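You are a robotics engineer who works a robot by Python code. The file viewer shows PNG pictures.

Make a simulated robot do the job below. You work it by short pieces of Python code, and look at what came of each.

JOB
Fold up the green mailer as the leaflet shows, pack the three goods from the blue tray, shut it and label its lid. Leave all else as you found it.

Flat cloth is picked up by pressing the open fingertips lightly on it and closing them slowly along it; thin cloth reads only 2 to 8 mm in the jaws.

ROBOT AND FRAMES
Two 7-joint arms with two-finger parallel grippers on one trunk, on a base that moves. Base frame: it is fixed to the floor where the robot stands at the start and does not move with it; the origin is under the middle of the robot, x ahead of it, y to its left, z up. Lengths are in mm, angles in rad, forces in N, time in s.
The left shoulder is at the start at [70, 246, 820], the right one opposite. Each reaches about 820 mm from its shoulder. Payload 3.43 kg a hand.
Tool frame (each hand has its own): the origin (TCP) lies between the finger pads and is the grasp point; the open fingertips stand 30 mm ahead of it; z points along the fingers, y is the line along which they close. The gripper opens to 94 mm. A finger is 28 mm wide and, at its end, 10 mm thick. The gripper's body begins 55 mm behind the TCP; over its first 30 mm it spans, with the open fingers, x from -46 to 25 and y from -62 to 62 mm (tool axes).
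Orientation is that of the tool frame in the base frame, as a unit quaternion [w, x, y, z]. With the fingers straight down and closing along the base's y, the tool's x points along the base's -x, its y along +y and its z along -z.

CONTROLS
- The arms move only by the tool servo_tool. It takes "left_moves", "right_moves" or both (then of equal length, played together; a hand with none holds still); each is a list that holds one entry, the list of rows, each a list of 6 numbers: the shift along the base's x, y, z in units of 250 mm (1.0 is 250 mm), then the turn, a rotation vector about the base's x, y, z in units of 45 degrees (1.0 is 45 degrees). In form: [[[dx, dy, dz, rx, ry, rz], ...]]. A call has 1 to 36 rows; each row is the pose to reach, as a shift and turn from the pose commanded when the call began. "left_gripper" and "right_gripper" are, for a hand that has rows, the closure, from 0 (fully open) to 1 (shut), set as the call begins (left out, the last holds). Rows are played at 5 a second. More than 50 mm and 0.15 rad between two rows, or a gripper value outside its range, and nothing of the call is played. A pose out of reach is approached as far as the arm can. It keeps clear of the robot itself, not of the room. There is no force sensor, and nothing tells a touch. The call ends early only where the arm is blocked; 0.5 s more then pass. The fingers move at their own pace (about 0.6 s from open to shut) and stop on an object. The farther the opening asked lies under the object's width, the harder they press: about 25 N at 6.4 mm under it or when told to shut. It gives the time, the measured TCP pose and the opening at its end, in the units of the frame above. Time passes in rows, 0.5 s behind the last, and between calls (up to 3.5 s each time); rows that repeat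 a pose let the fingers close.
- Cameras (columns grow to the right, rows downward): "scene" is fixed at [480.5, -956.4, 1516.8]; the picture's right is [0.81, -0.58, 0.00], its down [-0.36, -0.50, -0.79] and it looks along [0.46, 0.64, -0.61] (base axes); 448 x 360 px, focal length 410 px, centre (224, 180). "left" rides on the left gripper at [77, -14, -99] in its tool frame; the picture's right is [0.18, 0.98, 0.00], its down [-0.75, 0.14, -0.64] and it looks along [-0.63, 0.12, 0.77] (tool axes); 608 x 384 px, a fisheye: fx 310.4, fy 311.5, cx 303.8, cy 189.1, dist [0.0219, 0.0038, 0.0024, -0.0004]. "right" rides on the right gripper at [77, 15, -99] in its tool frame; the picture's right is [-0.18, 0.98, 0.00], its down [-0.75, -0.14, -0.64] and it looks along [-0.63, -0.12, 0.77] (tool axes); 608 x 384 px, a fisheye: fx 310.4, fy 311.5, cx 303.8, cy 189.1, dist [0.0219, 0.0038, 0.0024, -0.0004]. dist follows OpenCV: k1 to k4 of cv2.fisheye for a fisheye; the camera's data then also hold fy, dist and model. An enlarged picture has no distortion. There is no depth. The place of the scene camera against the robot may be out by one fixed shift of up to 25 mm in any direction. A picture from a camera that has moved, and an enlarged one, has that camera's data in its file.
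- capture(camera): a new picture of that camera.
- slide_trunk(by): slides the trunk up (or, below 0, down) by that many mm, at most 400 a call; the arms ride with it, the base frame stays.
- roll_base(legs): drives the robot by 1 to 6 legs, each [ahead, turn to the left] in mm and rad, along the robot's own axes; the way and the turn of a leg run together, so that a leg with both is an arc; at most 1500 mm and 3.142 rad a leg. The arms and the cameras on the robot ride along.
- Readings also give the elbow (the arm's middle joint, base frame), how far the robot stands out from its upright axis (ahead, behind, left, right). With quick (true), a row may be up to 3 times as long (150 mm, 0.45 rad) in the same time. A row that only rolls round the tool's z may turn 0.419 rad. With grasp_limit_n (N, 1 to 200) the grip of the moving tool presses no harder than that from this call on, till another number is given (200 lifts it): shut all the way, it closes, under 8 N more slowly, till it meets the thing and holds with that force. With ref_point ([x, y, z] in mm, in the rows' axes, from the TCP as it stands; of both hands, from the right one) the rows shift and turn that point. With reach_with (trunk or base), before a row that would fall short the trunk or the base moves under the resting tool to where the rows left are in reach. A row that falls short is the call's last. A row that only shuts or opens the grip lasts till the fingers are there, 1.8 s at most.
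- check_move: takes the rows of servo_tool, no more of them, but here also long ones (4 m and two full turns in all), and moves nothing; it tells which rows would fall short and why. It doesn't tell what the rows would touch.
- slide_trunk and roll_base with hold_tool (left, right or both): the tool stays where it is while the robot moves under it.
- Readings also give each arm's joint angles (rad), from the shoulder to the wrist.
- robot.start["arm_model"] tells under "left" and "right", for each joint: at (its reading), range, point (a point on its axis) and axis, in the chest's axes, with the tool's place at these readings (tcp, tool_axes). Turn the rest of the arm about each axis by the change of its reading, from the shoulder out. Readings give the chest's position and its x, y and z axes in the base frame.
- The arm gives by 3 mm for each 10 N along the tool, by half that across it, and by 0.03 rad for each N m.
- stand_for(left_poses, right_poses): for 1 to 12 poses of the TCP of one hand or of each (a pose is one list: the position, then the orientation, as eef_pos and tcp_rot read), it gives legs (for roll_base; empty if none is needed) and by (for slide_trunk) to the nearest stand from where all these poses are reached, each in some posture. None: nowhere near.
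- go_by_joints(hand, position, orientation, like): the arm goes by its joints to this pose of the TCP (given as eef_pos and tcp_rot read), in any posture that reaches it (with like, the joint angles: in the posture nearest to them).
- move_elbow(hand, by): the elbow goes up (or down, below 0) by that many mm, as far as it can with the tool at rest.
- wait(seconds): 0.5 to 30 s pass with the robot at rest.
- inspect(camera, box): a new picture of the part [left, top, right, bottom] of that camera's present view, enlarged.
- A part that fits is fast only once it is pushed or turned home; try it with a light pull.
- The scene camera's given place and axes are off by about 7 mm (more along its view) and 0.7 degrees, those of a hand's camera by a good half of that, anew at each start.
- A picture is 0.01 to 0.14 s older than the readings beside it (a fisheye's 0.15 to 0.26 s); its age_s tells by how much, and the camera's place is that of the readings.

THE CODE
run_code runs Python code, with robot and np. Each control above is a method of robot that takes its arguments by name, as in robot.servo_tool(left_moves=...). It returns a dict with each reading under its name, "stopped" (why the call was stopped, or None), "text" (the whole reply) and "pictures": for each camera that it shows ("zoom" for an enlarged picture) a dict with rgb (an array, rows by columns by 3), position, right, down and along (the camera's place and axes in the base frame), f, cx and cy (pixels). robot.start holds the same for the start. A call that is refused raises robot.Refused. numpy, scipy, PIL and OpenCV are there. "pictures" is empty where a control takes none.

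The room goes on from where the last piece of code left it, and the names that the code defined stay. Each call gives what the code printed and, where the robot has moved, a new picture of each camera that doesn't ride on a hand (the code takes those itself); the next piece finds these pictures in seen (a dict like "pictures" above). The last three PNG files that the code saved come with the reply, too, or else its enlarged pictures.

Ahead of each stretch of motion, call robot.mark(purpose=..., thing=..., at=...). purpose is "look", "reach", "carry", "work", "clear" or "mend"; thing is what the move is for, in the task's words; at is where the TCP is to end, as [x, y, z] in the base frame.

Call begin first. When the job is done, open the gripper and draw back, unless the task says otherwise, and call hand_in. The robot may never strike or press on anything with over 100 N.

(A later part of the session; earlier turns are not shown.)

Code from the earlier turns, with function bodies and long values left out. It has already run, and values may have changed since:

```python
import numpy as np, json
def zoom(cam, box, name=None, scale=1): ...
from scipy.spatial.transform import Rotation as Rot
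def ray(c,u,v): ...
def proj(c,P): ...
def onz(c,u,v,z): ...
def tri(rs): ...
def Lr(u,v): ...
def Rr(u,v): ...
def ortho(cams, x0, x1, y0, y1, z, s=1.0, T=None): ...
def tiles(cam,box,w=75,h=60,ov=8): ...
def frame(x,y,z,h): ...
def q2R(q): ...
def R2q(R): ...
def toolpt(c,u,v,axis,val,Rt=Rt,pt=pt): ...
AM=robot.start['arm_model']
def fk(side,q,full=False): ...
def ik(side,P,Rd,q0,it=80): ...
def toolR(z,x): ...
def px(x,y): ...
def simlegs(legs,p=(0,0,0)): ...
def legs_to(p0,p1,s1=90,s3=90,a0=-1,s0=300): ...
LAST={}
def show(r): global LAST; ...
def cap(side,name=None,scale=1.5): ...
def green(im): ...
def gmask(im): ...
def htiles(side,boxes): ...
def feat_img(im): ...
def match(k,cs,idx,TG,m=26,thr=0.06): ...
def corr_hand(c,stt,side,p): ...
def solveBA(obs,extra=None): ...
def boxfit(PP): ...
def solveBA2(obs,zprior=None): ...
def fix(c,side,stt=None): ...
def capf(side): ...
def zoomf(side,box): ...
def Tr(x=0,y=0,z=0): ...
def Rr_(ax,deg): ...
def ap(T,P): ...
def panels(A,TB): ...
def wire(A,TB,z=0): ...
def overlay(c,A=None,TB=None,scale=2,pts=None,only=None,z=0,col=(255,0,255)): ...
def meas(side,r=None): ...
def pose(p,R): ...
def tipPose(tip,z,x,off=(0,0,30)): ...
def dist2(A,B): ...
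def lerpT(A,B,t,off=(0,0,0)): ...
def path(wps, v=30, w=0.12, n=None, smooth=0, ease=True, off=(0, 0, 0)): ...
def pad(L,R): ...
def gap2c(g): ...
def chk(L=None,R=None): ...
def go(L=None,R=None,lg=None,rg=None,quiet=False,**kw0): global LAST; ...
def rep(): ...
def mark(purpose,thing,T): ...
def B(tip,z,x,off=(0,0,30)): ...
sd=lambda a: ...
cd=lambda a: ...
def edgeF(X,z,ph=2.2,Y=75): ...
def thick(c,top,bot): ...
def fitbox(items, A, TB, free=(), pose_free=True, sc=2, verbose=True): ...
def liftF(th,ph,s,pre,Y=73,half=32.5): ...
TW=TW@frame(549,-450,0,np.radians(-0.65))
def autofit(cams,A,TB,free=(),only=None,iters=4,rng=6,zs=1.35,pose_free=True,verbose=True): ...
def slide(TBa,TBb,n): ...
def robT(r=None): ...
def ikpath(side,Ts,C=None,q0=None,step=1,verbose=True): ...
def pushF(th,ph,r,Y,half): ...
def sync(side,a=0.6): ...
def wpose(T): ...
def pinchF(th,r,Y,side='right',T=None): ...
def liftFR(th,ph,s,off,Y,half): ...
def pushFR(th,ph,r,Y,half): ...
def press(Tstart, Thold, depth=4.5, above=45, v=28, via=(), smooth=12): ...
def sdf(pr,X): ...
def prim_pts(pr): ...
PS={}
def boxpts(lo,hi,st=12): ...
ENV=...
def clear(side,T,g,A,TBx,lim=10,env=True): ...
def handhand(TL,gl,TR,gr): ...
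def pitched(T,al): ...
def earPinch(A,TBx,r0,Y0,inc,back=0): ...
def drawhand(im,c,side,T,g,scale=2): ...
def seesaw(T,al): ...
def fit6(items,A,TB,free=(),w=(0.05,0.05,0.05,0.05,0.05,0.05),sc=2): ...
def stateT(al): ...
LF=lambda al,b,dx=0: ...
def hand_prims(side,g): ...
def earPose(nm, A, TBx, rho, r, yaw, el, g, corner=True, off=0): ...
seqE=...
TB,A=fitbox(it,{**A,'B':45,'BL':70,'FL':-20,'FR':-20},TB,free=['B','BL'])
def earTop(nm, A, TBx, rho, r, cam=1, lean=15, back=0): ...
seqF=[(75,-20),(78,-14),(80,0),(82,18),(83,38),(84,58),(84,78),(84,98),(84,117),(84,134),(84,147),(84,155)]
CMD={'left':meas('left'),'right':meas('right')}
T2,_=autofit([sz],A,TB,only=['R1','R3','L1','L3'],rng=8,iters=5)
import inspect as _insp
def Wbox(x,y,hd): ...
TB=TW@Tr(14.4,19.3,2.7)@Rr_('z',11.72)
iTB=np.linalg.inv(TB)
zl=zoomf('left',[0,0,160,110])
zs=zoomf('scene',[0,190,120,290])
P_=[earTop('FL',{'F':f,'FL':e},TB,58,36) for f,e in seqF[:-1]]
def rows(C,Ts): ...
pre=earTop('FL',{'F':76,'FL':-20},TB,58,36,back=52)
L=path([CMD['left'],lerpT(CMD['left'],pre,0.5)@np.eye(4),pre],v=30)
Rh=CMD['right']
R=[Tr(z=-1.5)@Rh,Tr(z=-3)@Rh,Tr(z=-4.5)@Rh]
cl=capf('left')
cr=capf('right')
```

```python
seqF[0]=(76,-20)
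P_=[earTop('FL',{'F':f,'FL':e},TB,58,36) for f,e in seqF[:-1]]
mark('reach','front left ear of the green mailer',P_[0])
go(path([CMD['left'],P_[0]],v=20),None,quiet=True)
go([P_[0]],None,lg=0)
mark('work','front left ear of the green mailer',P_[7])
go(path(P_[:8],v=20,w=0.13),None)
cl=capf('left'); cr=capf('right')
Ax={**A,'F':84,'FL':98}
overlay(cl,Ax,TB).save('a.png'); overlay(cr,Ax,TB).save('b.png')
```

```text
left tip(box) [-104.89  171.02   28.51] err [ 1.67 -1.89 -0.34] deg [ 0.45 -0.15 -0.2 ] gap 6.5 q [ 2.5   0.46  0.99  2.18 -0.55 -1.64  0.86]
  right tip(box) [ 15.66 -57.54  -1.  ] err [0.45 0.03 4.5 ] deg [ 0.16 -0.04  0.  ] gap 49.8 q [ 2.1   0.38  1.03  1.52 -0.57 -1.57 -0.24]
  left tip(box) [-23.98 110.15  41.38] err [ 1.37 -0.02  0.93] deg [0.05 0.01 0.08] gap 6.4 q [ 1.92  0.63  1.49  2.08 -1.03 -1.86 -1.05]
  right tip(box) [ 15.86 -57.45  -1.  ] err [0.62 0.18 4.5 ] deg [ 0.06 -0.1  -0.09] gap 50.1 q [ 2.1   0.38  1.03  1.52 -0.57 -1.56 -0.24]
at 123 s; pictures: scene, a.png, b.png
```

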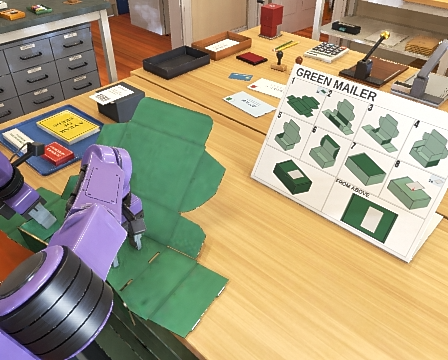

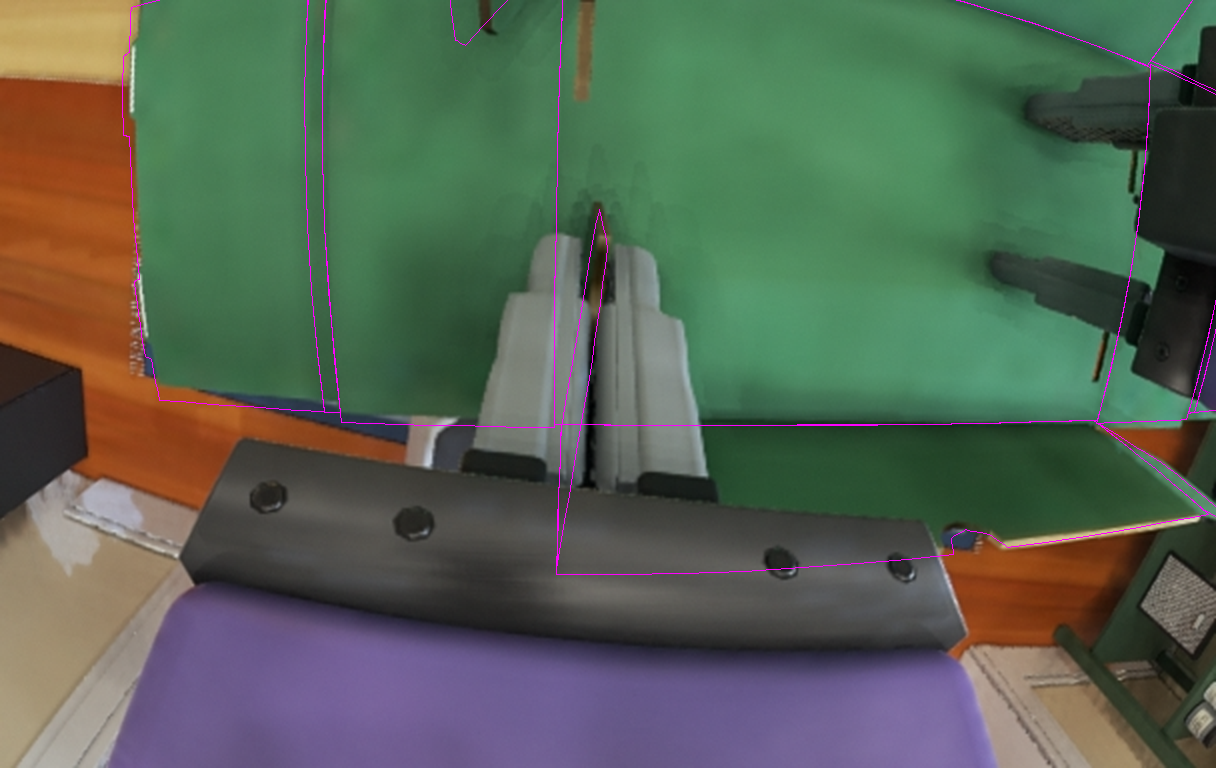

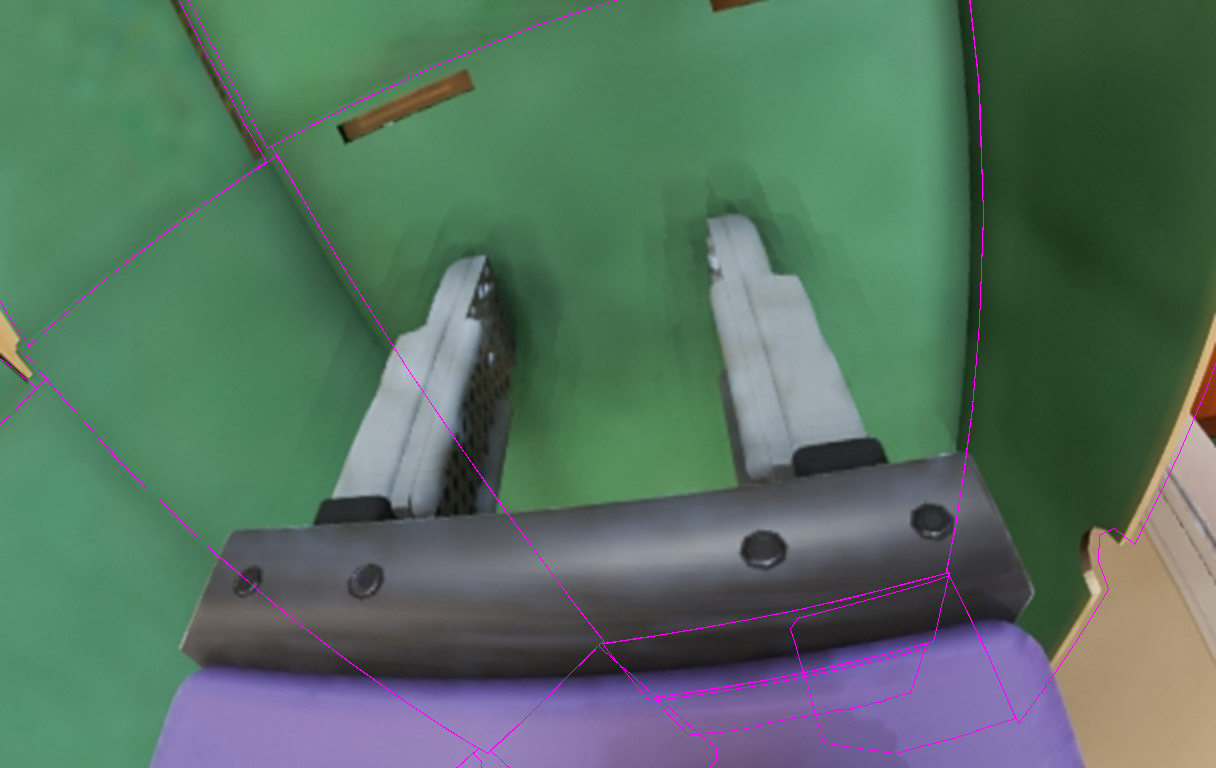

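```python
E=lambda f,e:earTop('FL',{'F':f,'FL':e},TB,58,36)
W_=[E(84,98),E(84,117),E(84,134),E(84,143),E(84,150)]
print(clear('left',W_[-1],6.4,{**A,'F':84,'FL':150},TB),handhand(W_[-1],7,CMD['right'],50))
mark('work','front left ear of the green mailer',W_[-1])
go(path(W_,v=20,w=0.13),None)
cl=capf('left'); overlay(cl,{**A,'F':84,'FL':150},TB).save('a.png')
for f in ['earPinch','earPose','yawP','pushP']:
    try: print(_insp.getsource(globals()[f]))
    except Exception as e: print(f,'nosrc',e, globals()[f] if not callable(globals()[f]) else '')
print(seqE)
```

```text
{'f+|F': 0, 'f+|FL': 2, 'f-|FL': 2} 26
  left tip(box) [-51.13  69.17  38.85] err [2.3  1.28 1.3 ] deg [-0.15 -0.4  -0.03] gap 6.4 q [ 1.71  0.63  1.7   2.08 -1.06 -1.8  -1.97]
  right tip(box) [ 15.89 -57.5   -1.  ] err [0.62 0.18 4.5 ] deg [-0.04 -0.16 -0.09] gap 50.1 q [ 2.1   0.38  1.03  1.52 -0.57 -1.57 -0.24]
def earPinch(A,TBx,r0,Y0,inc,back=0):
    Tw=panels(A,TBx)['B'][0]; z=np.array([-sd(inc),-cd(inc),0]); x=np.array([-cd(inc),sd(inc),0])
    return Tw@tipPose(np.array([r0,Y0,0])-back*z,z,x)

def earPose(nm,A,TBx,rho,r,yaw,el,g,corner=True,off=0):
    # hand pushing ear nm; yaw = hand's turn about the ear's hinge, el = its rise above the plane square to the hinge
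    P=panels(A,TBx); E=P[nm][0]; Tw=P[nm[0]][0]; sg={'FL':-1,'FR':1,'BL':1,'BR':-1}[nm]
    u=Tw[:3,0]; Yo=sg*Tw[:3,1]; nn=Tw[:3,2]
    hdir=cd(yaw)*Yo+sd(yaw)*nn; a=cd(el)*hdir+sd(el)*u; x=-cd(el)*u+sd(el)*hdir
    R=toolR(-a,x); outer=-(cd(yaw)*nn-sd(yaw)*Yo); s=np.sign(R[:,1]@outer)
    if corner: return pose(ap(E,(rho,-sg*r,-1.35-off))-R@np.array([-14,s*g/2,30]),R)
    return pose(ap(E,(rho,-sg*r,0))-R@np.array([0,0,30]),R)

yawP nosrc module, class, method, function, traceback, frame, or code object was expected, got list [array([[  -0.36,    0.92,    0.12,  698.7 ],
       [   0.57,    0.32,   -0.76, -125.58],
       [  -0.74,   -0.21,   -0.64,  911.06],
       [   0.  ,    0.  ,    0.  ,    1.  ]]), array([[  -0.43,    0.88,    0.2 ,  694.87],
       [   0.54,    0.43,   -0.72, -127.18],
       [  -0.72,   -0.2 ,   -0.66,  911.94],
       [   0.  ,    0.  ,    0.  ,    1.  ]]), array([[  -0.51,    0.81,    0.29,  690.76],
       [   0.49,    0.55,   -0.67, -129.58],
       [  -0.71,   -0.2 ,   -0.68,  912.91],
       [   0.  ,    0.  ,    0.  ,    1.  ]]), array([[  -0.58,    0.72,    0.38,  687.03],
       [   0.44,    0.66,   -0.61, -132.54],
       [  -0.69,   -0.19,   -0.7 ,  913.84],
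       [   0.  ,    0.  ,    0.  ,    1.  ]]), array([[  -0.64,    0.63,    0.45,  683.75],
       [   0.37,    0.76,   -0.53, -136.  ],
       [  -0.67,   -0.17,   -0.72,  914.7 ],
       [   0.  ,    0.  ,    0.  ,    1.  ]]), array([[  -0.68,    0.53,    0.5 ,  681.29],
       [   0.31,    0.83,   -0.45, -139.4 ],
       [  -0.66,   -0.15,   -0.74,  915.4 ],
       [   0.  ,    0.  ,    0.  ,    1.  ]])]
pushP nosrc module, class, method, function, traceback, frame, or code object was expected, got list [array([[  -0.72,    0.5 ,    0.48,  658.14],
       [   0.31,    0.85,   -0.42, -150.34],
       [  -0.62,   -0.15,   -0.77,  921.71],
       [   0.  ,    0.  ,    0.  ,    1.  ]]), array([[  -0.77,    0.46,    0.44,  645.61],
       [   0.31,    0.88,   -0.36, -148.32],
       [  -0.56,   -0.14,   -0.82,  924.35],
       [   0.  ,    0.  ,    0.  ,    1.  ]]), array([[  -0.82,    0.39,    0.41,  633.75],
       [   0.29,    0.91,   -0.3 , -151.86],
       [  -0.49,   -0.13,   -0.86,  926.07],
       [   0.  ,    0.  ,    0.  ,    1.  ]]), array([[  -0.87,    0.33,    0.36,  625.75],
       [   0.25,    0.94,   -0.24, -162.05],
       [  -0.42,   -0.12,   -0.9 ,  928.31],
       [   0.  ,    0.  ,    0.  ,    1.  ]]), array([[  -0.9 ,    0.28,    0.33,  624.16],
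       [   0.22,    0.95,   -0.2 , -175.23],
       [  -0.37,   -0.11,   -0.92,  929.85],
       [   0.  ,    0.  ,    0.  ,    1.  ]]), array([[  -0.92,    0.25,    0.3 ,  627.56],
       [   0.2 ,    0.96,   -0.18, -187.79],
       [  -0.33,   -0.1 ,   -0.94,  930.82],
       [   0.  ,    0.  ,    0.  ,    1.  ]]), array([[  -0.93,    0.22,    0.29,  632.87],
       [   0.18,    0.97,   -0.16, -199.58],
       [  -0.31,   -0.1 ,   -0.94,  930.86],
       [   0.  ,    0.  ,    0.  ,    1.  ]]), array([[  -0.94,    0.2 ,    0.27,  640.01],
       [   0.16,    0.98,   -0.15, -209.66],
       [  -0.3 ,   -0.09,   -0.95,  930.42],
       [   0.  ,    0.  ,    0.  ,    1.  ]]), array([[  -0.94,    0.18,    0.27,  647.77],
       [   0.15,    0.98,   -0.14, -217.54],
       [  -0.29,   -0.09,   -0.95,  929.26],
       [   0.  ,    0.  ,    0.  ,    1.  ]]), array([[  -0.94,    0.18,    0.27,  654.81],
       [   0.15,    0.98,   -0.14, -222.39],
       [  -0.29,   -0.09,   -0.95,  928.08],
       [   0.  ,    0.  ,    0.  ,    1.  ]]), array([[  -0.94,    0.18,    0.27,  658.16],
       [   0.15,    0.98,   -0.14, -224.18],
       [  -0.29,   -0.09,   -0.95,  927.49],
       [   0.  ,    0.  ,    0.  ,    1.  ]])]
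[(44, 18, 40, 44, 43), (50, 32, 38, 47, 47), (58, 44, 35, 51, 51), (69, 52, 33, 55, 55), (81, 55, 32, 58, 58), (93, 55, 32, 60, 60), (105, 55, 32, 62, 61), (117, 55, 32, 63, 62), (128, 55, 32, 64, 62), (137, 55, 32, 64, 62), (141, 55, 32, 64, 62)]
at 125 s; pictures: scene, a.png
```

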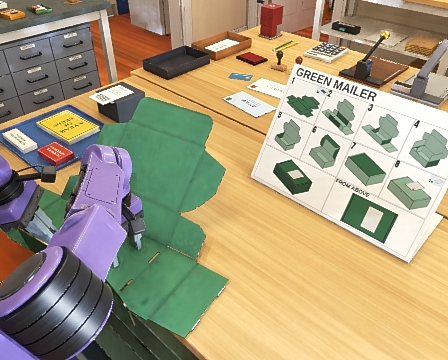

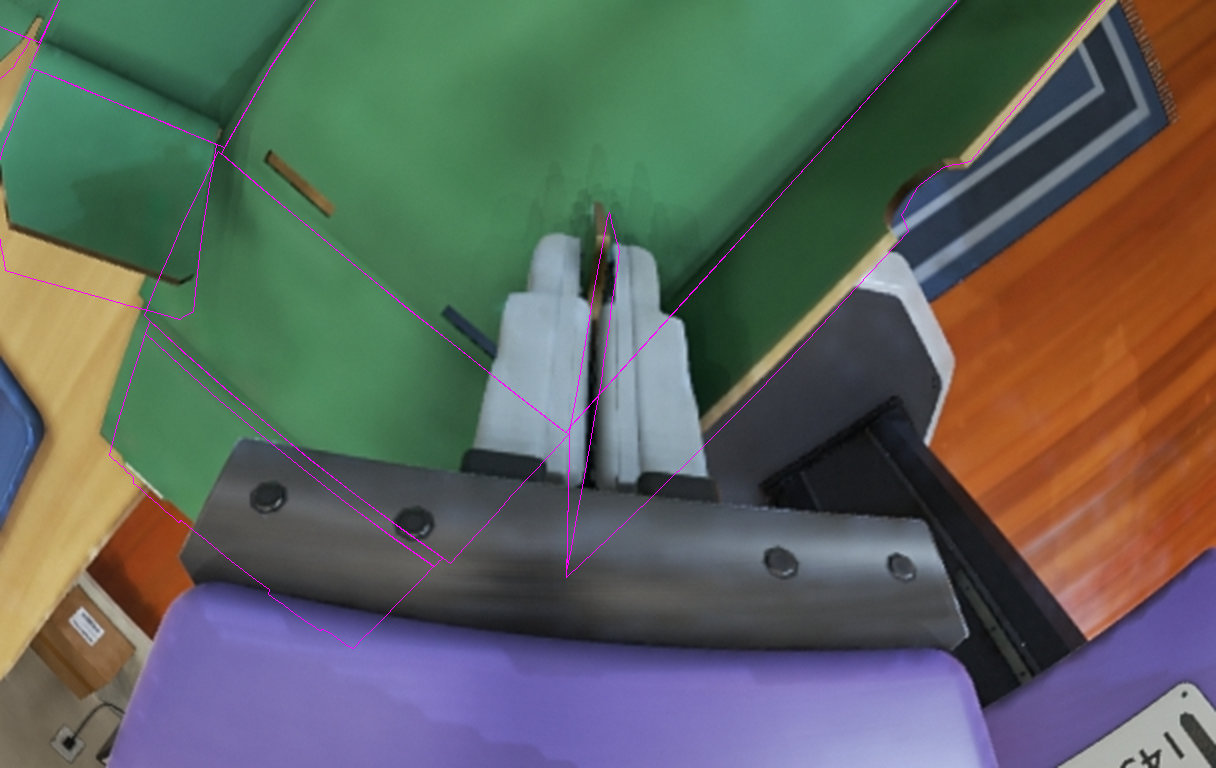

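```python
def wingPinch(s,A,TBx,d=40,X=0,lean=20,back=0):
    P=panels(A,TBx)[s+'3'][0]; sg=-1 if s=='L' else 1   # local y = sg*X
    z=np.array([-cd(lean),sg*sd(lean),0]); x=np.array([-sd(lean),-sg*cd(lean),0])
    return P@tipPose(np.array([d,sg*X,0])-back*z,z,x)
A.update(F=78,FL=75,BL=76)
TB3=TW@Tr(60,0,2.7)@Rr_('z',-20)
WP=lambda l1,s,T,back=0:wingPinch('L',{'L1':l1,'L2':s/2,'L3':s/2},T,back=back)
q0=np.array(LAST['left_joint angles'])
up=earTop('FL',{'F':82,'FL':86},TB,58,36,back=55)
preW=WP(0,0,TB,back=50)
mid=lerpT(up,preW,0.5); mid[:3,3]=ap(TB,(-40,250,130))
Ls=path([E(84,150),E(84,117),E(82,86),up,mid,preW,WP(0,0,TB)],v=40,w=0.3)
print(np.round(iTB@mid,2))
q,o=ikpath('left',Ls,verbose=False); print(q,o.min(0),o.max(0))
for s in (0,30,60,90,120,135,150):
    T=WP(0,s,TB); q,o=ikpath('left',[T],q0=q); print('   ',s,clear('left',T,6.4,{**A,'L2':s/2,'L3':s/2},TB),handhand(T,7,CMD['right'],50))
q,o=ikpath('left',[WP(0,110,TB),WP(0,80,TB),WP(0,80,lerpT(TB,TB3,.5)),WP(0,80,TB3),WP(45,60,TB3),WP(88,45,TB3)],q0=q)
print('BR')
qr=np.array(LAST['right_joint angles'])
for lean in (-38,-45):
  q=qr
  for b,e in [(44,0),(52,15),(60,35),(66,60),(70,85),(72,110),(74,130),(76,148)]:
    T=earTop('BR',{'B':b,'BR':e},TB3,56,36,cam=1,lean=lean); q,o=ikpath('right',[T],q0=q); print('   ',b,e,clear('right',T,6.4,{**A,'B':b,'BR':e,'L2':40,'L3':40},TB3),handhand(WP(0,80,TB3),7,T,7))
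```

```text
[[ -0.    -0.5    0.87 -40.  ]
 [ -0.68  -0.63  -0.37 250.  ]
 [  0.73  -0.59  -0.34 130.  ]
 [  0.     0.     0.     1.  ]]
[ 2.97  2.57  1.22  1.45 -2.86  2.65 -2.61] [0.   0.   0.   0.19] [660.08   2.1    0.39   0.47]
left [ 2.97  2.57  1.21  1.44 -2.86  2.65 -2.63] err 634.4 1.97 mg 0.0 sv 0.38 wrist [ 183.  725. -149.] elbow [  51.  427. -230.]
    0 {'f+|L3': 2, 'f-|L3': 2} 257
left [ 2.97  2.57  1.28  1.48 -2.86  2.68 -2.29] err 647.1 2.11 mg 0.0 sv 0.39 wrist [ 167.  726. -129.] elbow [  49.  428. -229.]
    30 {'f+|L3': 2, 'f-|L3': 2} 242
left [ 2.97  2.57  1.14  1.57 -2.86  2.7  -1.98] err 635.4 2.36 mg 0.0 sv 0.41 wrist [ 214.  700. -120.] elbow [  52.  427. -231.]
    60 {'f+|L3': 2, 'f-|L3': 2} 222
left [ 2.97  2.57  0.75  1.65 -2.86  2.73 -1.42] err 578.4 2.69 mg 0.0 sv 0.42 wrist [ 324.  617. -163.] elbow [  61.  421. -236.]
    90 {'f+|L3': 2, 'f-|L3': 2} 155
left [ 2.97  2.57 -0.37  2.09 -2.86  2.85  0.39] err 307.5 1.96 mg 0.0 sv 0.5 wrist [ 356.  230. -251.] elbow [  64.  395. -254.]
    120 {'f+|L3': 2, 'f-|L3': 2, 'f-|FL': 3, 'carr|FL': 9} 49
left [ 2.97  2.57 -0.64  2.15 -2.86  2.83  0.88] err 262.1 1.45 mg 0.0 sv 0.51 wrist [ 298.  154. -266.] elbow [  59.  389. -257.]
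    135 {'f+|L3': 2, 'f+|FL': -1, 'carr|FL': 6, 'f-|FL': -8, 'f-|L3': 2} 13
left [ 2.97  2.57 -0.71  2.07 -2.86  2.77  1.04] err 261.5 1.25 mg 0.0 sv 0.51 wrist [ 286.  145. -299.] elbow [  57.  388. -257.]
    150 {'f+|FL': -8, 'f+|L3': 2, 'f-|FL': -4, 'f-|L3': 2, 'ring|F': 6, 'wrist|F': -1, 'brk|F': -3} -15
left [ 2.97  2.57 -0.5   2.21 -2.86  2.86  0.61] err 259.6 1.88 mg 0.0 sv 0.5 wrist [ 321.  181. -230.] elbow [  61.  392. -255.]
left [ 2.97  2.57 -0.1   2.   -2.86  2.78  0.07] err 319.7 2.63 mg 0.0 sv 0.48 wrist [ 389.  311. -235.] elbow [  66.  401. -250.]
left [ 2.97  2.57  0.58  1.57 -2.86  2.7  -1.07] err 577.5 2.64 mg 0.0 sv 0.4 wrist [ 354.  585. -220.] elbow [  64.  418. -239.]
left [ 2.97  2.57  0.91  1.48 -2.86  2.7  -2.05] err 738.5 2.44 mg 0.0 sv 0.39 wrist [ 275.  674. -181.] elbow [  58.  424. -234.]
left [ 2.97  2.57  0.81  1.55 -2.86  2.71 -2.23] err 735.0 2.85 mg 0.0 sv 0.4 wrist [ 306.  644. -179.] elbow [  60.  422. -235.]
left [ 2.97  2.57 -0.66  2.42 -1.75  2.22 -3.  ] err 360.5 0.97 mg 0.0 sv 0.31 wrist [ 267.  137. -182.] elbow [  58.  389. -257.]
BR
right [ 1.78  0.66  1.02  0.78  0.56 -2.2  -0.1 ] err 0.0 0.0 mg 0.66 sv 0.16 wrist [ 658. -418.  -23.] elbow [ 326. -404.   28.]
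    44 0 {'f+|BR': 2, 'f-|BR': 2} 366
right [ 2.07  0.85  0.89  1.25  0.12 -1.69 -0.09] err 0.0 0.0 mg 0.9 sv 0.28 wrist [ 604. -391.   28.] elbow [ 276. -449.   76.]
    52 15 {'f+|BR': 2, 'f-|BR': 2} 355
right [ 2.31  0.97  0.83  1.64 -0.35 -1.35  0.29] err 0.0 0.0 mg 0.66 sv 0.35 wrist [ 539. -337.   70.] elbow [ 233. -472.  102.]
    60 35 {'f+|BR': 2, 'f-|BR': 2} 339
right [ 2.45  0.9   0.82  1.88 -0.75 -1.26  1.  ] err 0.0 0.0 mg 0.52 sv 0.39 wrist [ 489. -254.   94.] elbow [ 227. -460.  131.]
    66 60 {'f+|BR': 2, 'f-|BR': 2} 293
right [ 2.46  0.66  0.84  1.89 -0.85 -1.39  1.66] err 0.0 0.0 mg 0.51 sv 0.41 wrist [ 478. -165.   97.] elbow [ 255. -405.  169.]
    70 85 {'f+|BR': 2, 'f-|BR': 2} 249
right [ 2.45  0.31  0.78  1.68 -0.65 -1.56  2.1 ] err 0.0 0.0 mg 0.52 sv 0.4 wrist [507. -89.  90.] elbow [ 283. -315.  196.]
    72 110 {'f+|BR': 2, 'f-|BR': 2} 183
right [ 2.41  0.02  0.64  1.41 -0.37 -1.7   2.32] err 0.0 0.0 mg 0.42 sv 0.35 wrist [549. -42.  76.] elbow [ 298. -234.  192.]
    74 130 {'f+|BR': 2, 'f-|BR': 2} 118
right [ 2.29 -0.2   0.45  1.1  -0.05 -1.91  2.52] err 0.0 0.0 mg 0.2 sv 0.26 wrist [595. -18.  61.] elbow [ 315. -175.  158.]
    76 148 {'f+|BR': 2, 'f-|BR': 2, 'body|lid': 3} 92
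right [ 1.78  0.77  1.07  0.92  0.47 -2.02 -0.19] err 0.0 0.0 mg 0.84 sv 0.2 wrist [ 638. -433.  -35.] elbow [ 308. -429.   24.]
    44 0 {'f+|BR': 2, 'f-|BR': 2, 'f-|table': 10} 367
right [ 2.04  0.97  0.96  1.35  0.04 -1.55 -0.13] err 0.0 0.0 mg 0.92 sv 0.31 wrist [ 583. -404.   18.] elbow [ 257. -471.   62.]
    52 15 {'f+|BR': 2, 'f-|BR': 2} 356
right [ 2.28  1.09  0.91  1.74 -0.5  -1.23  0.31] err 0.0 0.0 mg 0.69 sv 0.36 wrist [ 515. -346.   61.] elbow [ 214. -493.   80.]
    60 35 {'f+|BR': 2, 'f-|BR': 2} 340
right [ 2.39  1.02  0.91  1.99 -0.97 -1.22  1.11] err 0.0 0.0 mg 0.52 sv 0.39 wrist [ 464. -255.   85.] elbow [ 216. -480.  108.]
    66 60 {'f+|BR': 2, 'f-|BR': 2} 297
right [ 2.41  0.73  0.93  1.99 -1.05 -1.43  1.81] err 0.0 0.0 mg 0.52 sv 0.43 wrist [ 454. -158.   88.] elbow [ 255. -421.  154.]
    70 85 {'f+|BR': 2, 'f-|BR': 2} 249
right [ 2.43  0.32  0.83  1.75 -0.79 -1.6   2.23] err 0.0 0.0 mg 0.54 sv 0.42 wrist [487. -74.  79.] elbow [ 286. -317.  193.]
    72 110 {'f+|BR': 2, 'f-|BR': 2} 177
right [ 2.41 -0.01  0.65  1.45 -0.46 -1.72  2.41] err 0.0 0.0 mg 0.39 sv 0.36 wrist [534. -24.  63.] elbow [ 298. -224.  192.]
    74 130 {'f+|BR': 2, 'f-|BR': 2} 112
right [ 2.28 -0.25  0.45  1.09 -0.11 -1.96  2.58] err 0.0 0.0 mg 0.15 sv 0.26 wrist [587.   3.  47.] elbow [ 314. -161.  152.]
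    76 148 {'f+|BR': 2, 'f-|BR': 2, 'body|lid': 8} 73
at 125 s; pictures: none, as the robot has not moved
```

```python
WP=lambda l1,s,T,back=0:wingPinch('L',{'L1':l1,'L2':s/2,'L3':s/2},T,d=42,X=6,lean=8,back=back)
up=earTop('FL',{'F':82,'FL':86},TB,58,36,back=55)
m1=B((-25,205,105),(0.05,-0.15,-1),(0.3,1,0))
m2=B((-10,285,62),(0.15,-0.7,-0.7),(-0.85,0.4,-0.4))
preW=WP(0,0,TB,back=55)
Ls=path([E(84,150),E(84,117),E(82,86),up,m1,m2,preW,WP(0,0,TB)],v=40,w=0.3)
q,o=ikpath('left',Ls[::3]+[Ls[-1]],verbose=True); print(q,o.min(0),o.max(0))
print([clear('left',T,30,A,TB) for T in Ls[6:]])
for s in (0,30,60,90,120,135,145):
    T=WP(0,s,TB); q,o=ikpath('left',[T],q0=q); print('   ',s,clear('left',T,6.4,{**A,'L2':s/2,'L3':s/2},TB),handhand(T,7,CMD['right'],50))
q,o=ikpath('left',[WP(0,110,TB),WP(0,80,TB),WP(0,80,lerpT(TB,TB3,.5)),WP(0,80,TB3),WP(45,60,TB3),WP(88,45,TB3)],q0=q)
chk(Ls+path([WP(0,s,TB) for s in (0,45,90,135)],v=40,w=0.3))
```

```text
left [ 1.89  0.64  1.56  2.13 -1.03 -1.71 -1.77] err 0.0 0.0 mg 0.39 sv 0.46 wrist [379.  66.  84.] elbow [321. 397.  70.]
left [ 2.11  0.63  1.36  2.14 -1.01 -1.71 -1.14] err 0.0 0.0 mg 0.37 sv 0.46 wrist [375.  65.  84.] elbow [305. 392. 115.]
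left [ 2.31  0.61  1.35  2.13 -0.77 -1.82 -0.81] err 0.0 0.0 mg 0.39 sv 0.47 wrist [355.  62. 136.] elbow [279. 389. 158.]
left [ 2.35  0.83  1.24  2.05 -0.54 -1.82 -0.32] err 0.0 0.0 mg 0.46 sv 0.46 wrist [408. 147. 157.] elbow [246. 441. 139.]
left [ 2.29  1.2   1.22  2.08 -0.49 -1.69  0.15] err 0.0 0.0 mg 0.43 sv 0.46 wrist [425. 272. 132.] elbow [191. 506.  73.]
left [ 2.16  1.64  1.23  2.21 -0.61 -1.4   0.5 ] err 0.0 0.0 mg 0.31 sv 0.45 wrist [385. 381.  65.] elbow [ 96. 537.  -8.]
left [ 1.99  1.79  1.02  2.09 -0.18 -1.13  0.17] err 0.0 0.0 mg 0.42 sv 0.36 wrist [378. 455. -69.] elbow [ 54. 535. -34.]
left [ 1.96  1.68  0.74  2.01  0.37 -1.05 -0.2 ] err 0.0 0.0 mg 0.51 sv 0.26 wrist [ 376.  445. -162.] elbow [ 82. 537. -28.]
left [ 1.93  1.59  0.75  2.03  0.44 -0.97 -0.3 ] err 0.0 0.0 mg 0.49 sv 0.25 wrist [ 385.  420. -163.] elbow [104. 536. -20.]
[ 1.93  1.59  0.75  2.03  0.44 -0.97 -0.3 ] [0.   0.   0.31 0.25] [0.   0.   0.51 0.47]
[{}, {}, {}, {}, {}, {}, {}, {}, {}, {}, {}, {}, {}, {}, {}, {}, {}]
left [ 1.9   1.59  0.79  2.03  0.44 -0.97 -0.31] err 0.0 0.0 mg 0.49 sv 0.26 wrist [ 385.  420. -163.] elbow [104. 536. -20.]
    0 {'f+|L3': 2, 'f-|L3': 2} 262
left [ 1.92  1.64  1.16  2.19 -0.54 -0.92  0.7 ] err 0.0 0.0 mg 0.33 sv 0.33 wrist [394. 386. -31.] elbow [ 95. 537. -13.]
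    30 {'f+|L3': 2, 'f-|L3': 2} 245
left [ 2.04  1.34  1.31  2.19 -0.85 -1.36  1.45] err 0.0 0.0 mg 0.33 sv 0.44 wrist [415. 292.  65.] elbow [173. 521.  30.]
    60 {'f+|L3': 2, 'f-|L3': 2} 223
left [ 2.21  0.85  1.2   2.03 -0.73 -1.78  1.85] err 0.0 0.0 mg 0.49 sv 0.46 wrist [442. 163. 101.] elbow [261. 446. 111.]
    90 {'f+|L3': 2, 'f-|L3': 2} 151
left [ 2.37  0.27  0.92  1.76 -0.45 -1.99  1.94] err 0.0 0.0 mg 0.6 sv 0.43 wrist [467.  35.  66.] elbow [299. 300. 184.]
    120 {'f+|L3': 2, 'f-|L3': 2, 'f-|FL': 5} 21
left [ 2.38 -0.03  0.77  1.61 -0.28 -2.09  1.93] err 0.0 0.0 mg 0.37 sv 0.4 wrist [477. -19.  25.] elbow [300. 216. 187.]
    135 {'f+|L3': 2, 'f+|FL': 4, 'f-|FL': 1, 'f-|L3': 2} -26
left [ 2.34 -0.2   0.7   1.51 -0.18 -2.22  1.96] err 0.0 0.0 mg 0.2 sv 0.37 wrist [483. -48.  -9.] elbow [303. 171. 171.]
    145 {'f+|FL': 2, 'f+|L3': 2, 'f-|FL': -1, 'f-|L3': 2, 'cam|F': -5} -32
left [ 2.43  0.41  0.91  1.86 -0.52 -1.81  1.84] err 0.0 0.0 mg 0.54 sv 0.44 wrist [459.  75.  85.] elbow [280. 340. 189.]
left [ 2.32  0.99  1.07  2.09 -0.77 -1.55  1.67] err 0.0 0.0 mg 0.42 sv 0.45 wrist [433. 208.  96.] elbow [228. 474. 107.]
left [ 2.13  0.81  1.17  1.73 -0.7  -1.57  1.23] err 0.0 0.0 mg 0.79 sv 0.41 wrist [523. 209.  95.] elbow [277. 438. 100.]
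left [ 1.99  0.54  1.22  1.25 -0.57 -1.66  0.79] err 0.0 0.0 mg 0.94 sv 0.32 wrist [614. 192.  93.] elbow [330. 371.  89.]
left [ 2.21  0.26  1.08  1.27 -0.62 -1.83  1.06] err 0.0 0.0 mg 0.66 sv 0.33 wrist [567.  62. 145.] elbow [325. 295. 151.]
left [ 2.26 -0.16  0.98  1.16 -0.6  -2.1   1.33] err 0.0 0.0 mg 0.24 sv 0.32 wrist [509. -93. 107.] elbow [313. 175. 159.]
check: left hand would fall short: row 33 (row 33: the arm would meet the other arm; short by 3.0 mm and 0.052 rad; the last pose is in reach with the trunk moved by -100.0 mm; with reach_with the robot looks for a place from which the rows are in reach)
at 125 s; pictures: scene
```

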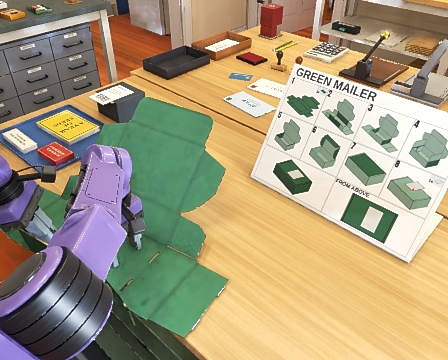

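```python
go(path([CMD['left'],E(84,134),E(84,117),E(84,100),E(84,86)],v=25,w=0.14),None,quiet=True)
up=earTop('FL',{'F':83,'FL':85},TB,58,36,back=55)
mark('reach','left side wing of the green mailer',preW)
Ls=[CMD['left']]+path([CMD['left'],up,m1,m2,preW],v=35,w=0.135,smooth=14)
print(len(Ls))
go(Ls,None,lg=34)
cl=capf('left'); cr=capf('right'); zs=zoomf('scene',[0,160,140,290])
overlay(cl,A,TB).save('a.png'); overlay(cr,A,TB).save('b.png'); overlay(zs,A,TB,scale=1.5).save('c.png')
```

```text
37
  left tip(box) [ -1.8  299.74  -0.79] err [-0.22 -0.04  0.65] deg [ 0.21 -0.27  0.15] gap 34.2 q [ 2.22  1.73  0.51  1.93  0.3  -1.14 -0.1 ]
  right tip(box) [ 16.05 -56.99   0.2 ] err [0.81 0.64 5.7 ] deg [ 0.06 -0.1  -0.09] gap 50.1 q [ 2.1   0.38  1.03  1.52 -0.57 -1.57 -0.24]
at 137 s; pictures: scene, a.png, b.png, c.png
```

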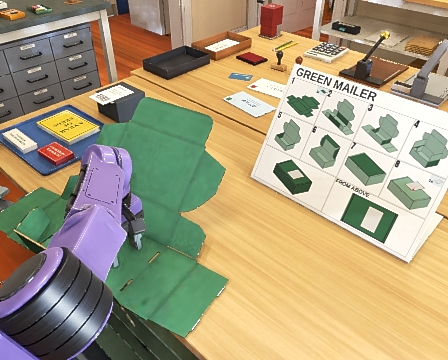

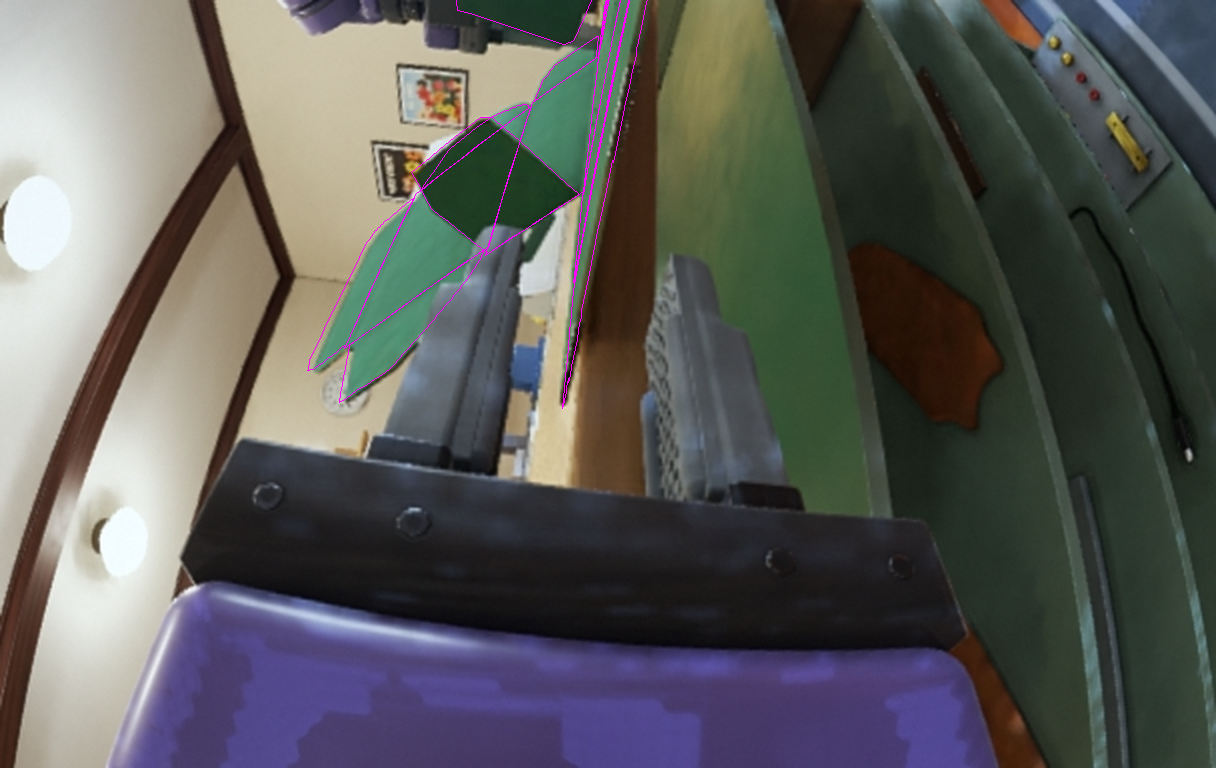

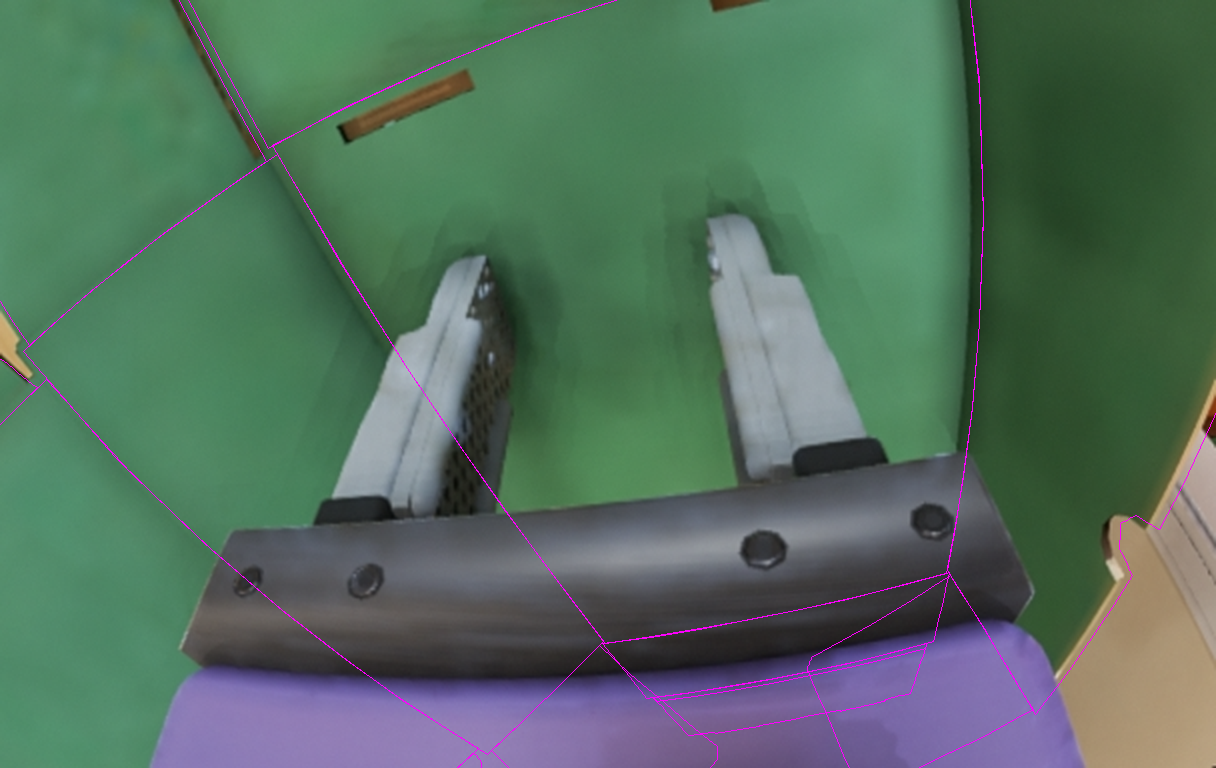

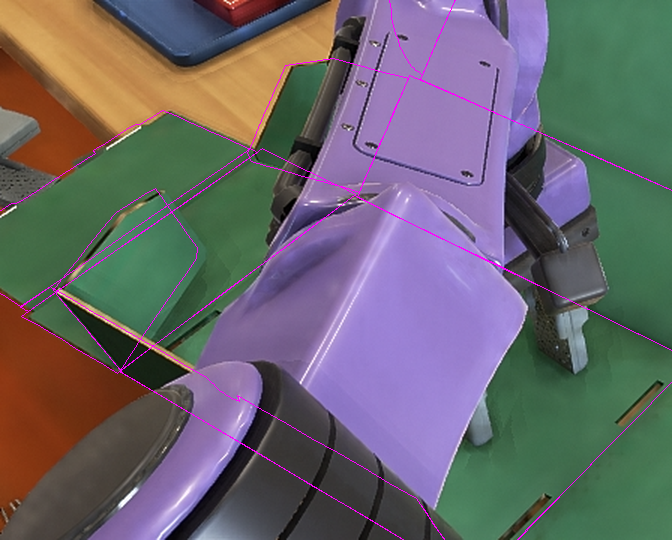

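```python
TB3=TW@Tr(52,0,2.7)@Rr_('z',-21)
ER=lambda b,e,T,rho=56,r=36,lean=-42,back=0:earTop('BR',{'B':b,'BR':e},T,rho,r,cam=1,lean=lean,back=back)
Rpre=ER(44,0,TB3,rho=100,r=40)
Rh=CMD['right']
Rs=path([Rh,Tr(z=75)@Rh,lerpT(Tr(z=110)@Rh,Tr(z=60)@Rpre,0.55),Rpre],v=32,w=0.13,smooth=14)
print(len(Rs)); q,o=ikpath('right',Rs[::3]+[Rs[-1],ER(44,0,TB3)])
print([clear('right',T,34,A,TB) for T in Rs])
print([clear('right',Rpre,34,A,lerpT(TB,TB3,t)) for t in np.linspace(0,1,6)])
Lb=[WP(0,0,TB)]*3+path([WP(0,s,TB) for s in range(0,131,10)],v=25,w=0.13)
print(len(Lb),[handhand(a,7,b,34) for a,b in zip(*pad(Lb,Rs))][::3])
for t in (0,.5,1):
    Tx=lerpT(TB,TB3,t); Wd=wire(A,Tx); X=np.vstack(list(Wd.values()))
    from scipy.spatial import cKDTree
    PSx=np.vstack([ap(Tp,PS[k]) for k,(Tp,_) in panels({**A,'L2':40,'L3':40},Tx).items()])
    print(t,{k:round(cKDTree(v).query(PSx)[0].min()) for k,v in ENV.items()})
chk([WP(0,0,TB)]+Lb,[Rh]+Rs)
```

```text
15
right [ 2.16  0.41  1.06  1.57 -0.54 -1.61 -0.19] err 0.0 0.0 mg 0.81 sv 0.38 wrist [532. -81.  71.] elbow [ 324. -337.  133.]
right [ 2.22  0.45  1.09  1.5  -0.36 -1.76 -0.18] err 0.0 0.0 mg 0.74 sv 0.37 wrist [ 544. -110.  127.] elbow [ 310. -349.  146.]
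right [ 2.18  0.63  1.06  1.4  -0.13 -1.84 -0.19] err 0.0 0.0 mg 0.79 sv 0.34 wrist [ 582. -219.  123.] elbow [ 298. -397.  123.]
right [ 2.11  0.77  1.01  1.26  0.13 -1.94 -0.18] err 0.0 0.0 mg 0.86 sv 0.29 wrist [ 608. -332.   89.] elbow [ 287. -429.   94.]
right [ 1.97  0.84  0.96  1.1   0.35 -2.02 -0.2 ] err 0.0 0.0 mg 0.85 sv 0.24 wrist [ 618. -422.   17.] elbow [ 286. -446.   59.]
right [ 1.87  0.85  0.94  0.97  0.52 -2.11 -0.18] err 0.0 0.0 mg 0.76 sv 0.2 wrist [ 619. -469.  -26.] elbow [ 290. -447.   38.]
right [ 1.86  0.78  0.94  0.99  0.5  -1.99 -0.21] err 0.0 0.0 mg 0.87 sv 0.21 wrist [ 632. -427.  -29.] elbow [ 303. -432.   40.]
[{}, {}, {}, {}, {}, {}, {}, {}, {}, {}, {}, {}, {}, {}, {'f-|R3': 5, 'f-|table': 3}]
[{'f-|R3': 5, 'f-|table': 3}, {'f-|R3': 2, 'f-|table': 3}, {'f-|R3': 1, 'f-|table': 3}, {'f-|R3': 5, 'f-|table': 3}, {'f-|table': 3}, {'f-|table': 3}]
24 [268, 301, 350, 398, 432, 426, 379, 312]
0 {'tray': 98, 'goods': 117, 'disp': 224, 'leaf': 175}
0.5 {'tray': 118, 'goods': 134, 'disp': 250, 'leaf': 167}
1 {'tray': 114, 'goods': 131, 'disp': 265, 'leaf': 140}
check: every row is in reach
at 137 s; pictures: scene
```

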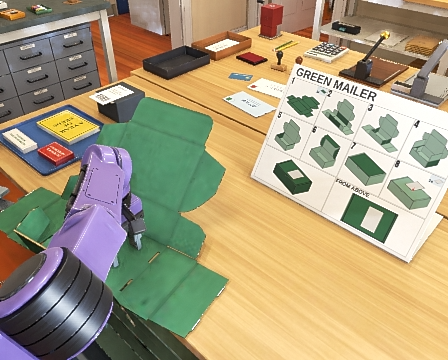

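```python
ER=lambda b,e,T,rho=48,r=41,lean=-45,back=0:earTop('BR',{'B':b,'BR':e},T,rho,r,cam=1,lean=lean,back=back)
Rpre=ER(44,0,TB3,rho=100,r=66)
print([clear('right',Rpre,26,A,lerpT(TB,TB3,t),lim=20) for t in np.linspace(0,1,4)],clear('right',ER(44,0,TB3),26,A,TB3,lim=15))
Rs=path([Rh,Tr(z=75)@Rh,lerpT(Tr(z=110)@Rh,Tr(z=60)@Rpre,0.55),Rpre],v=26,w=0.13,smooth=14)
print([clear('right',T,50,A,TB) for T in Rs])
G=WP(0,0,TB)
mark('reach','left side wing of the green mailer',G)
go(path([CMD['left'],G],v=22),None,quiet=True)
go([G],None,lg=0)
Lb=[G]*2+path([WP(0,s,TB) for s in range(0,91,10)],v=25,w=0.13)
mark('work','left side wing of the green mailer',Lb[-1])
go(Lb,Rs,rg=26)
cl=capf('left'); cr=capf('right'); zs=zoomf('scene',[0,120,200,300])
Ax={**A,'L2':45,'L3':45}
overlay(cl,Ax,TB).save('a.png'); overlay(cr,Ax,TB).save('b.png'); overlay(zs,Ax,TB,scale=2).save('c.png')
```

```text
[{}, {}, {}, {}] {'f+|BR': 12, 'f-|BR': 12, 'f-|table': 6}
[{}, {}, {}, {}, {}, {}, {}, {}, {}, {}, {}, {}, {}, {}, {}, {}]
  left tip(box) [  7.55 243.92  -1.25] err [ 1.56 -1.38  0.25] deg [ 0.31 -0.12 -0.03] gap 6.5 q [ 2.24  1.48  0.39  1.97  0.58 -0.99 -0.4 ]
  right tip(box) [ 16.05 -56.99   0.2 ] err [0.81 0.64 5.7 ] deg [ 0.06 -0.1  -0.09] gap 50.1 q [ 2.1   0.38  1.03  1.52 -0.57 -1.57 -0.24]
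  left tip(box) [  7.02 201.88  45.21] err [0.89 0.59 0.02] deg [-0.27 -0.25  0.1 ] gap 6.5 q [ 2.41  0.74  0.93  1.98 -0.69 -1.55  1.67]
  right tip(box) [  22.46 -278.37   42.42] err [ 1.15 -0.04 -2.03] deg [-0.07 -0.31 -0.27] gap 26.3 q [ 1.76  0.74  1.02  0.73  0.63 -2.23 -0.11]
at 143 s; pictures: scene, a.png, b.png, c.png
```

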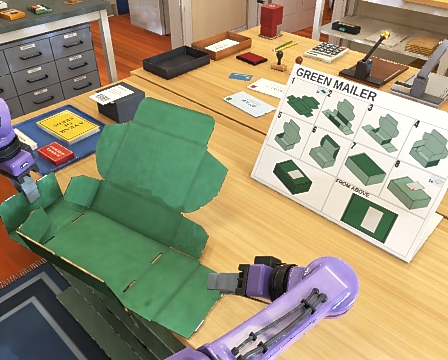

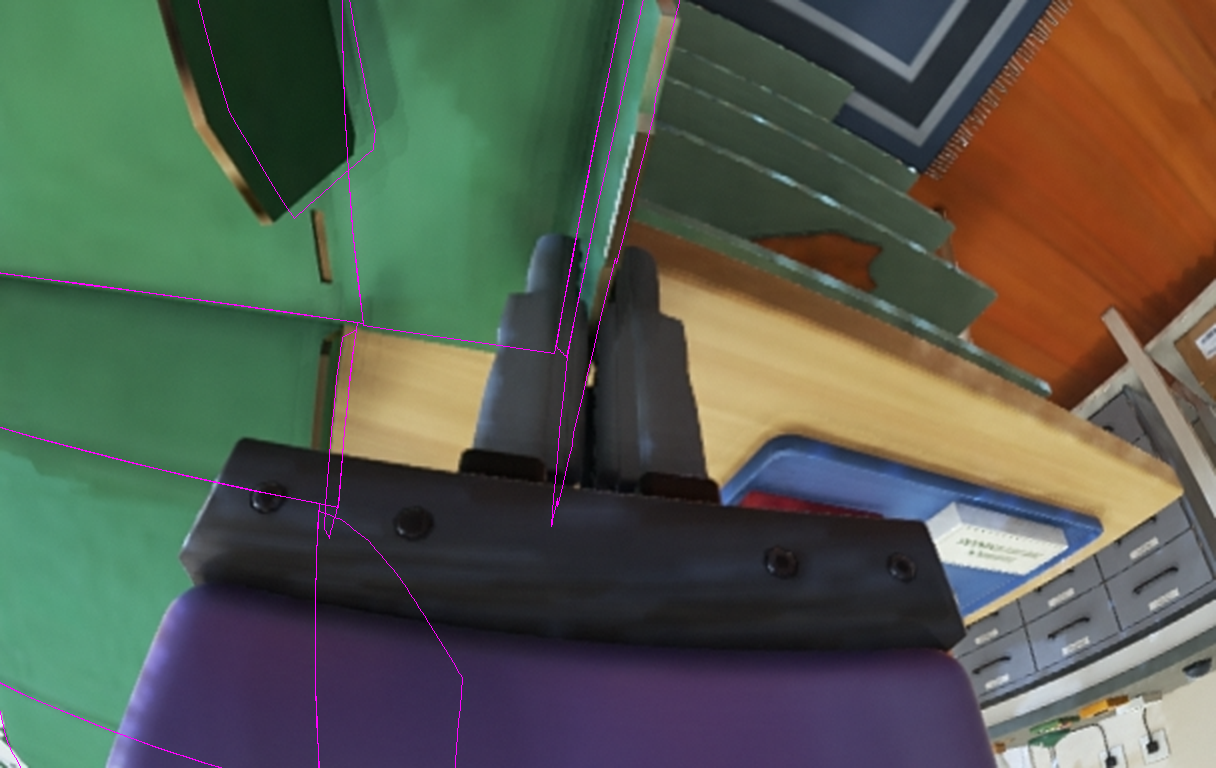

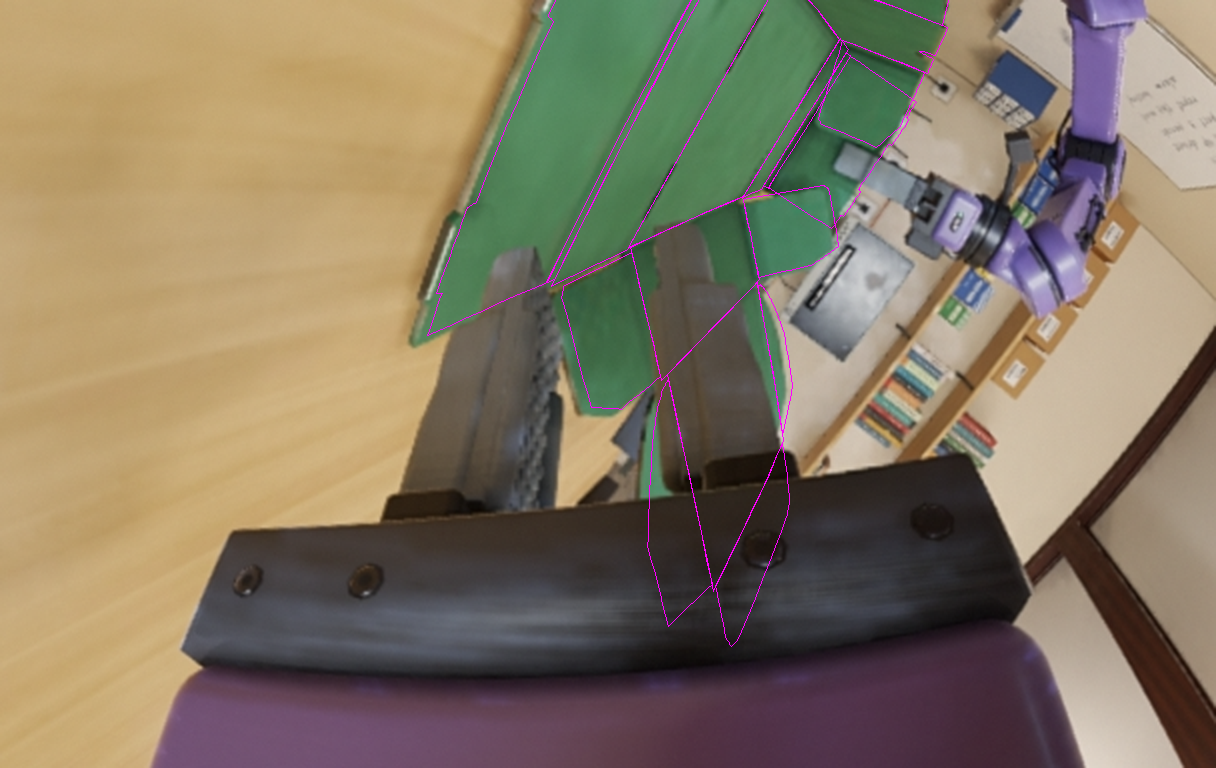

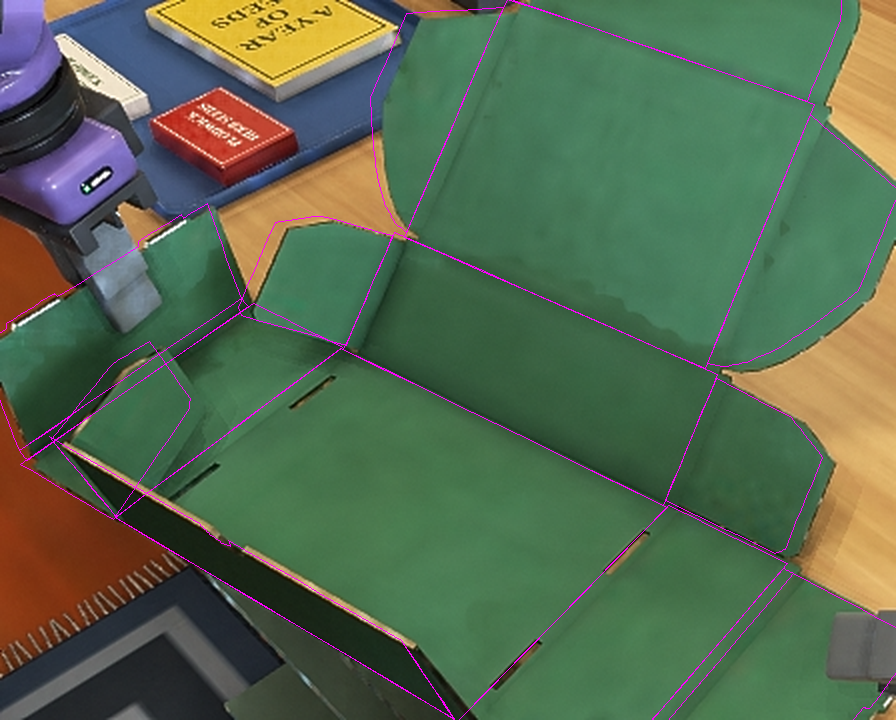

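```python
zl=zoomf('left',[270,0,380,110]); zs=zoomf('scene',[0,190,66,250])
overlay(zl,None,TB,scale=1.5).save('a.png'); overlay(zs,None,TB,scale=2).save('b.png')
zs2=zoomf('scene',[0,90,240,345])
res=autofit([cl,cr,zs2],Ax,TB,free=('F','B','FL','BL','FR'),only=['base','F','B','BL','BR','FL','R1','R3','lid','tuck','DR','DL'])
print(res)
```

```text
n 139 med res 0.39 box in W [16.32 12.47] 11.61 {'F': 65.6, 'B': 42.7, 'FL': 160.6, 'BL': 82.1, 'FR': -20.0}
(array([[   0.92,   -0.39,    0.  ,  642.47],
       [   0.39,    0.92,    0.  , -313.95],
       [   0.  ,    0.  ,    1.  ,  863.7 ],
       [   0.  ,    0.  ,    0.  ,    1.  ]]), {'F': np.float64(65.60546442820944), 'FL': np.float64(160.62957639854156), 'FR': np.float64(-20.0), 'B': np.float64(42.68076329505535), 'BL': np.float64(82.10714810192336), 'L2': 45, 'L3': 45})
at 143 s; pictures: a.png, b.png
```

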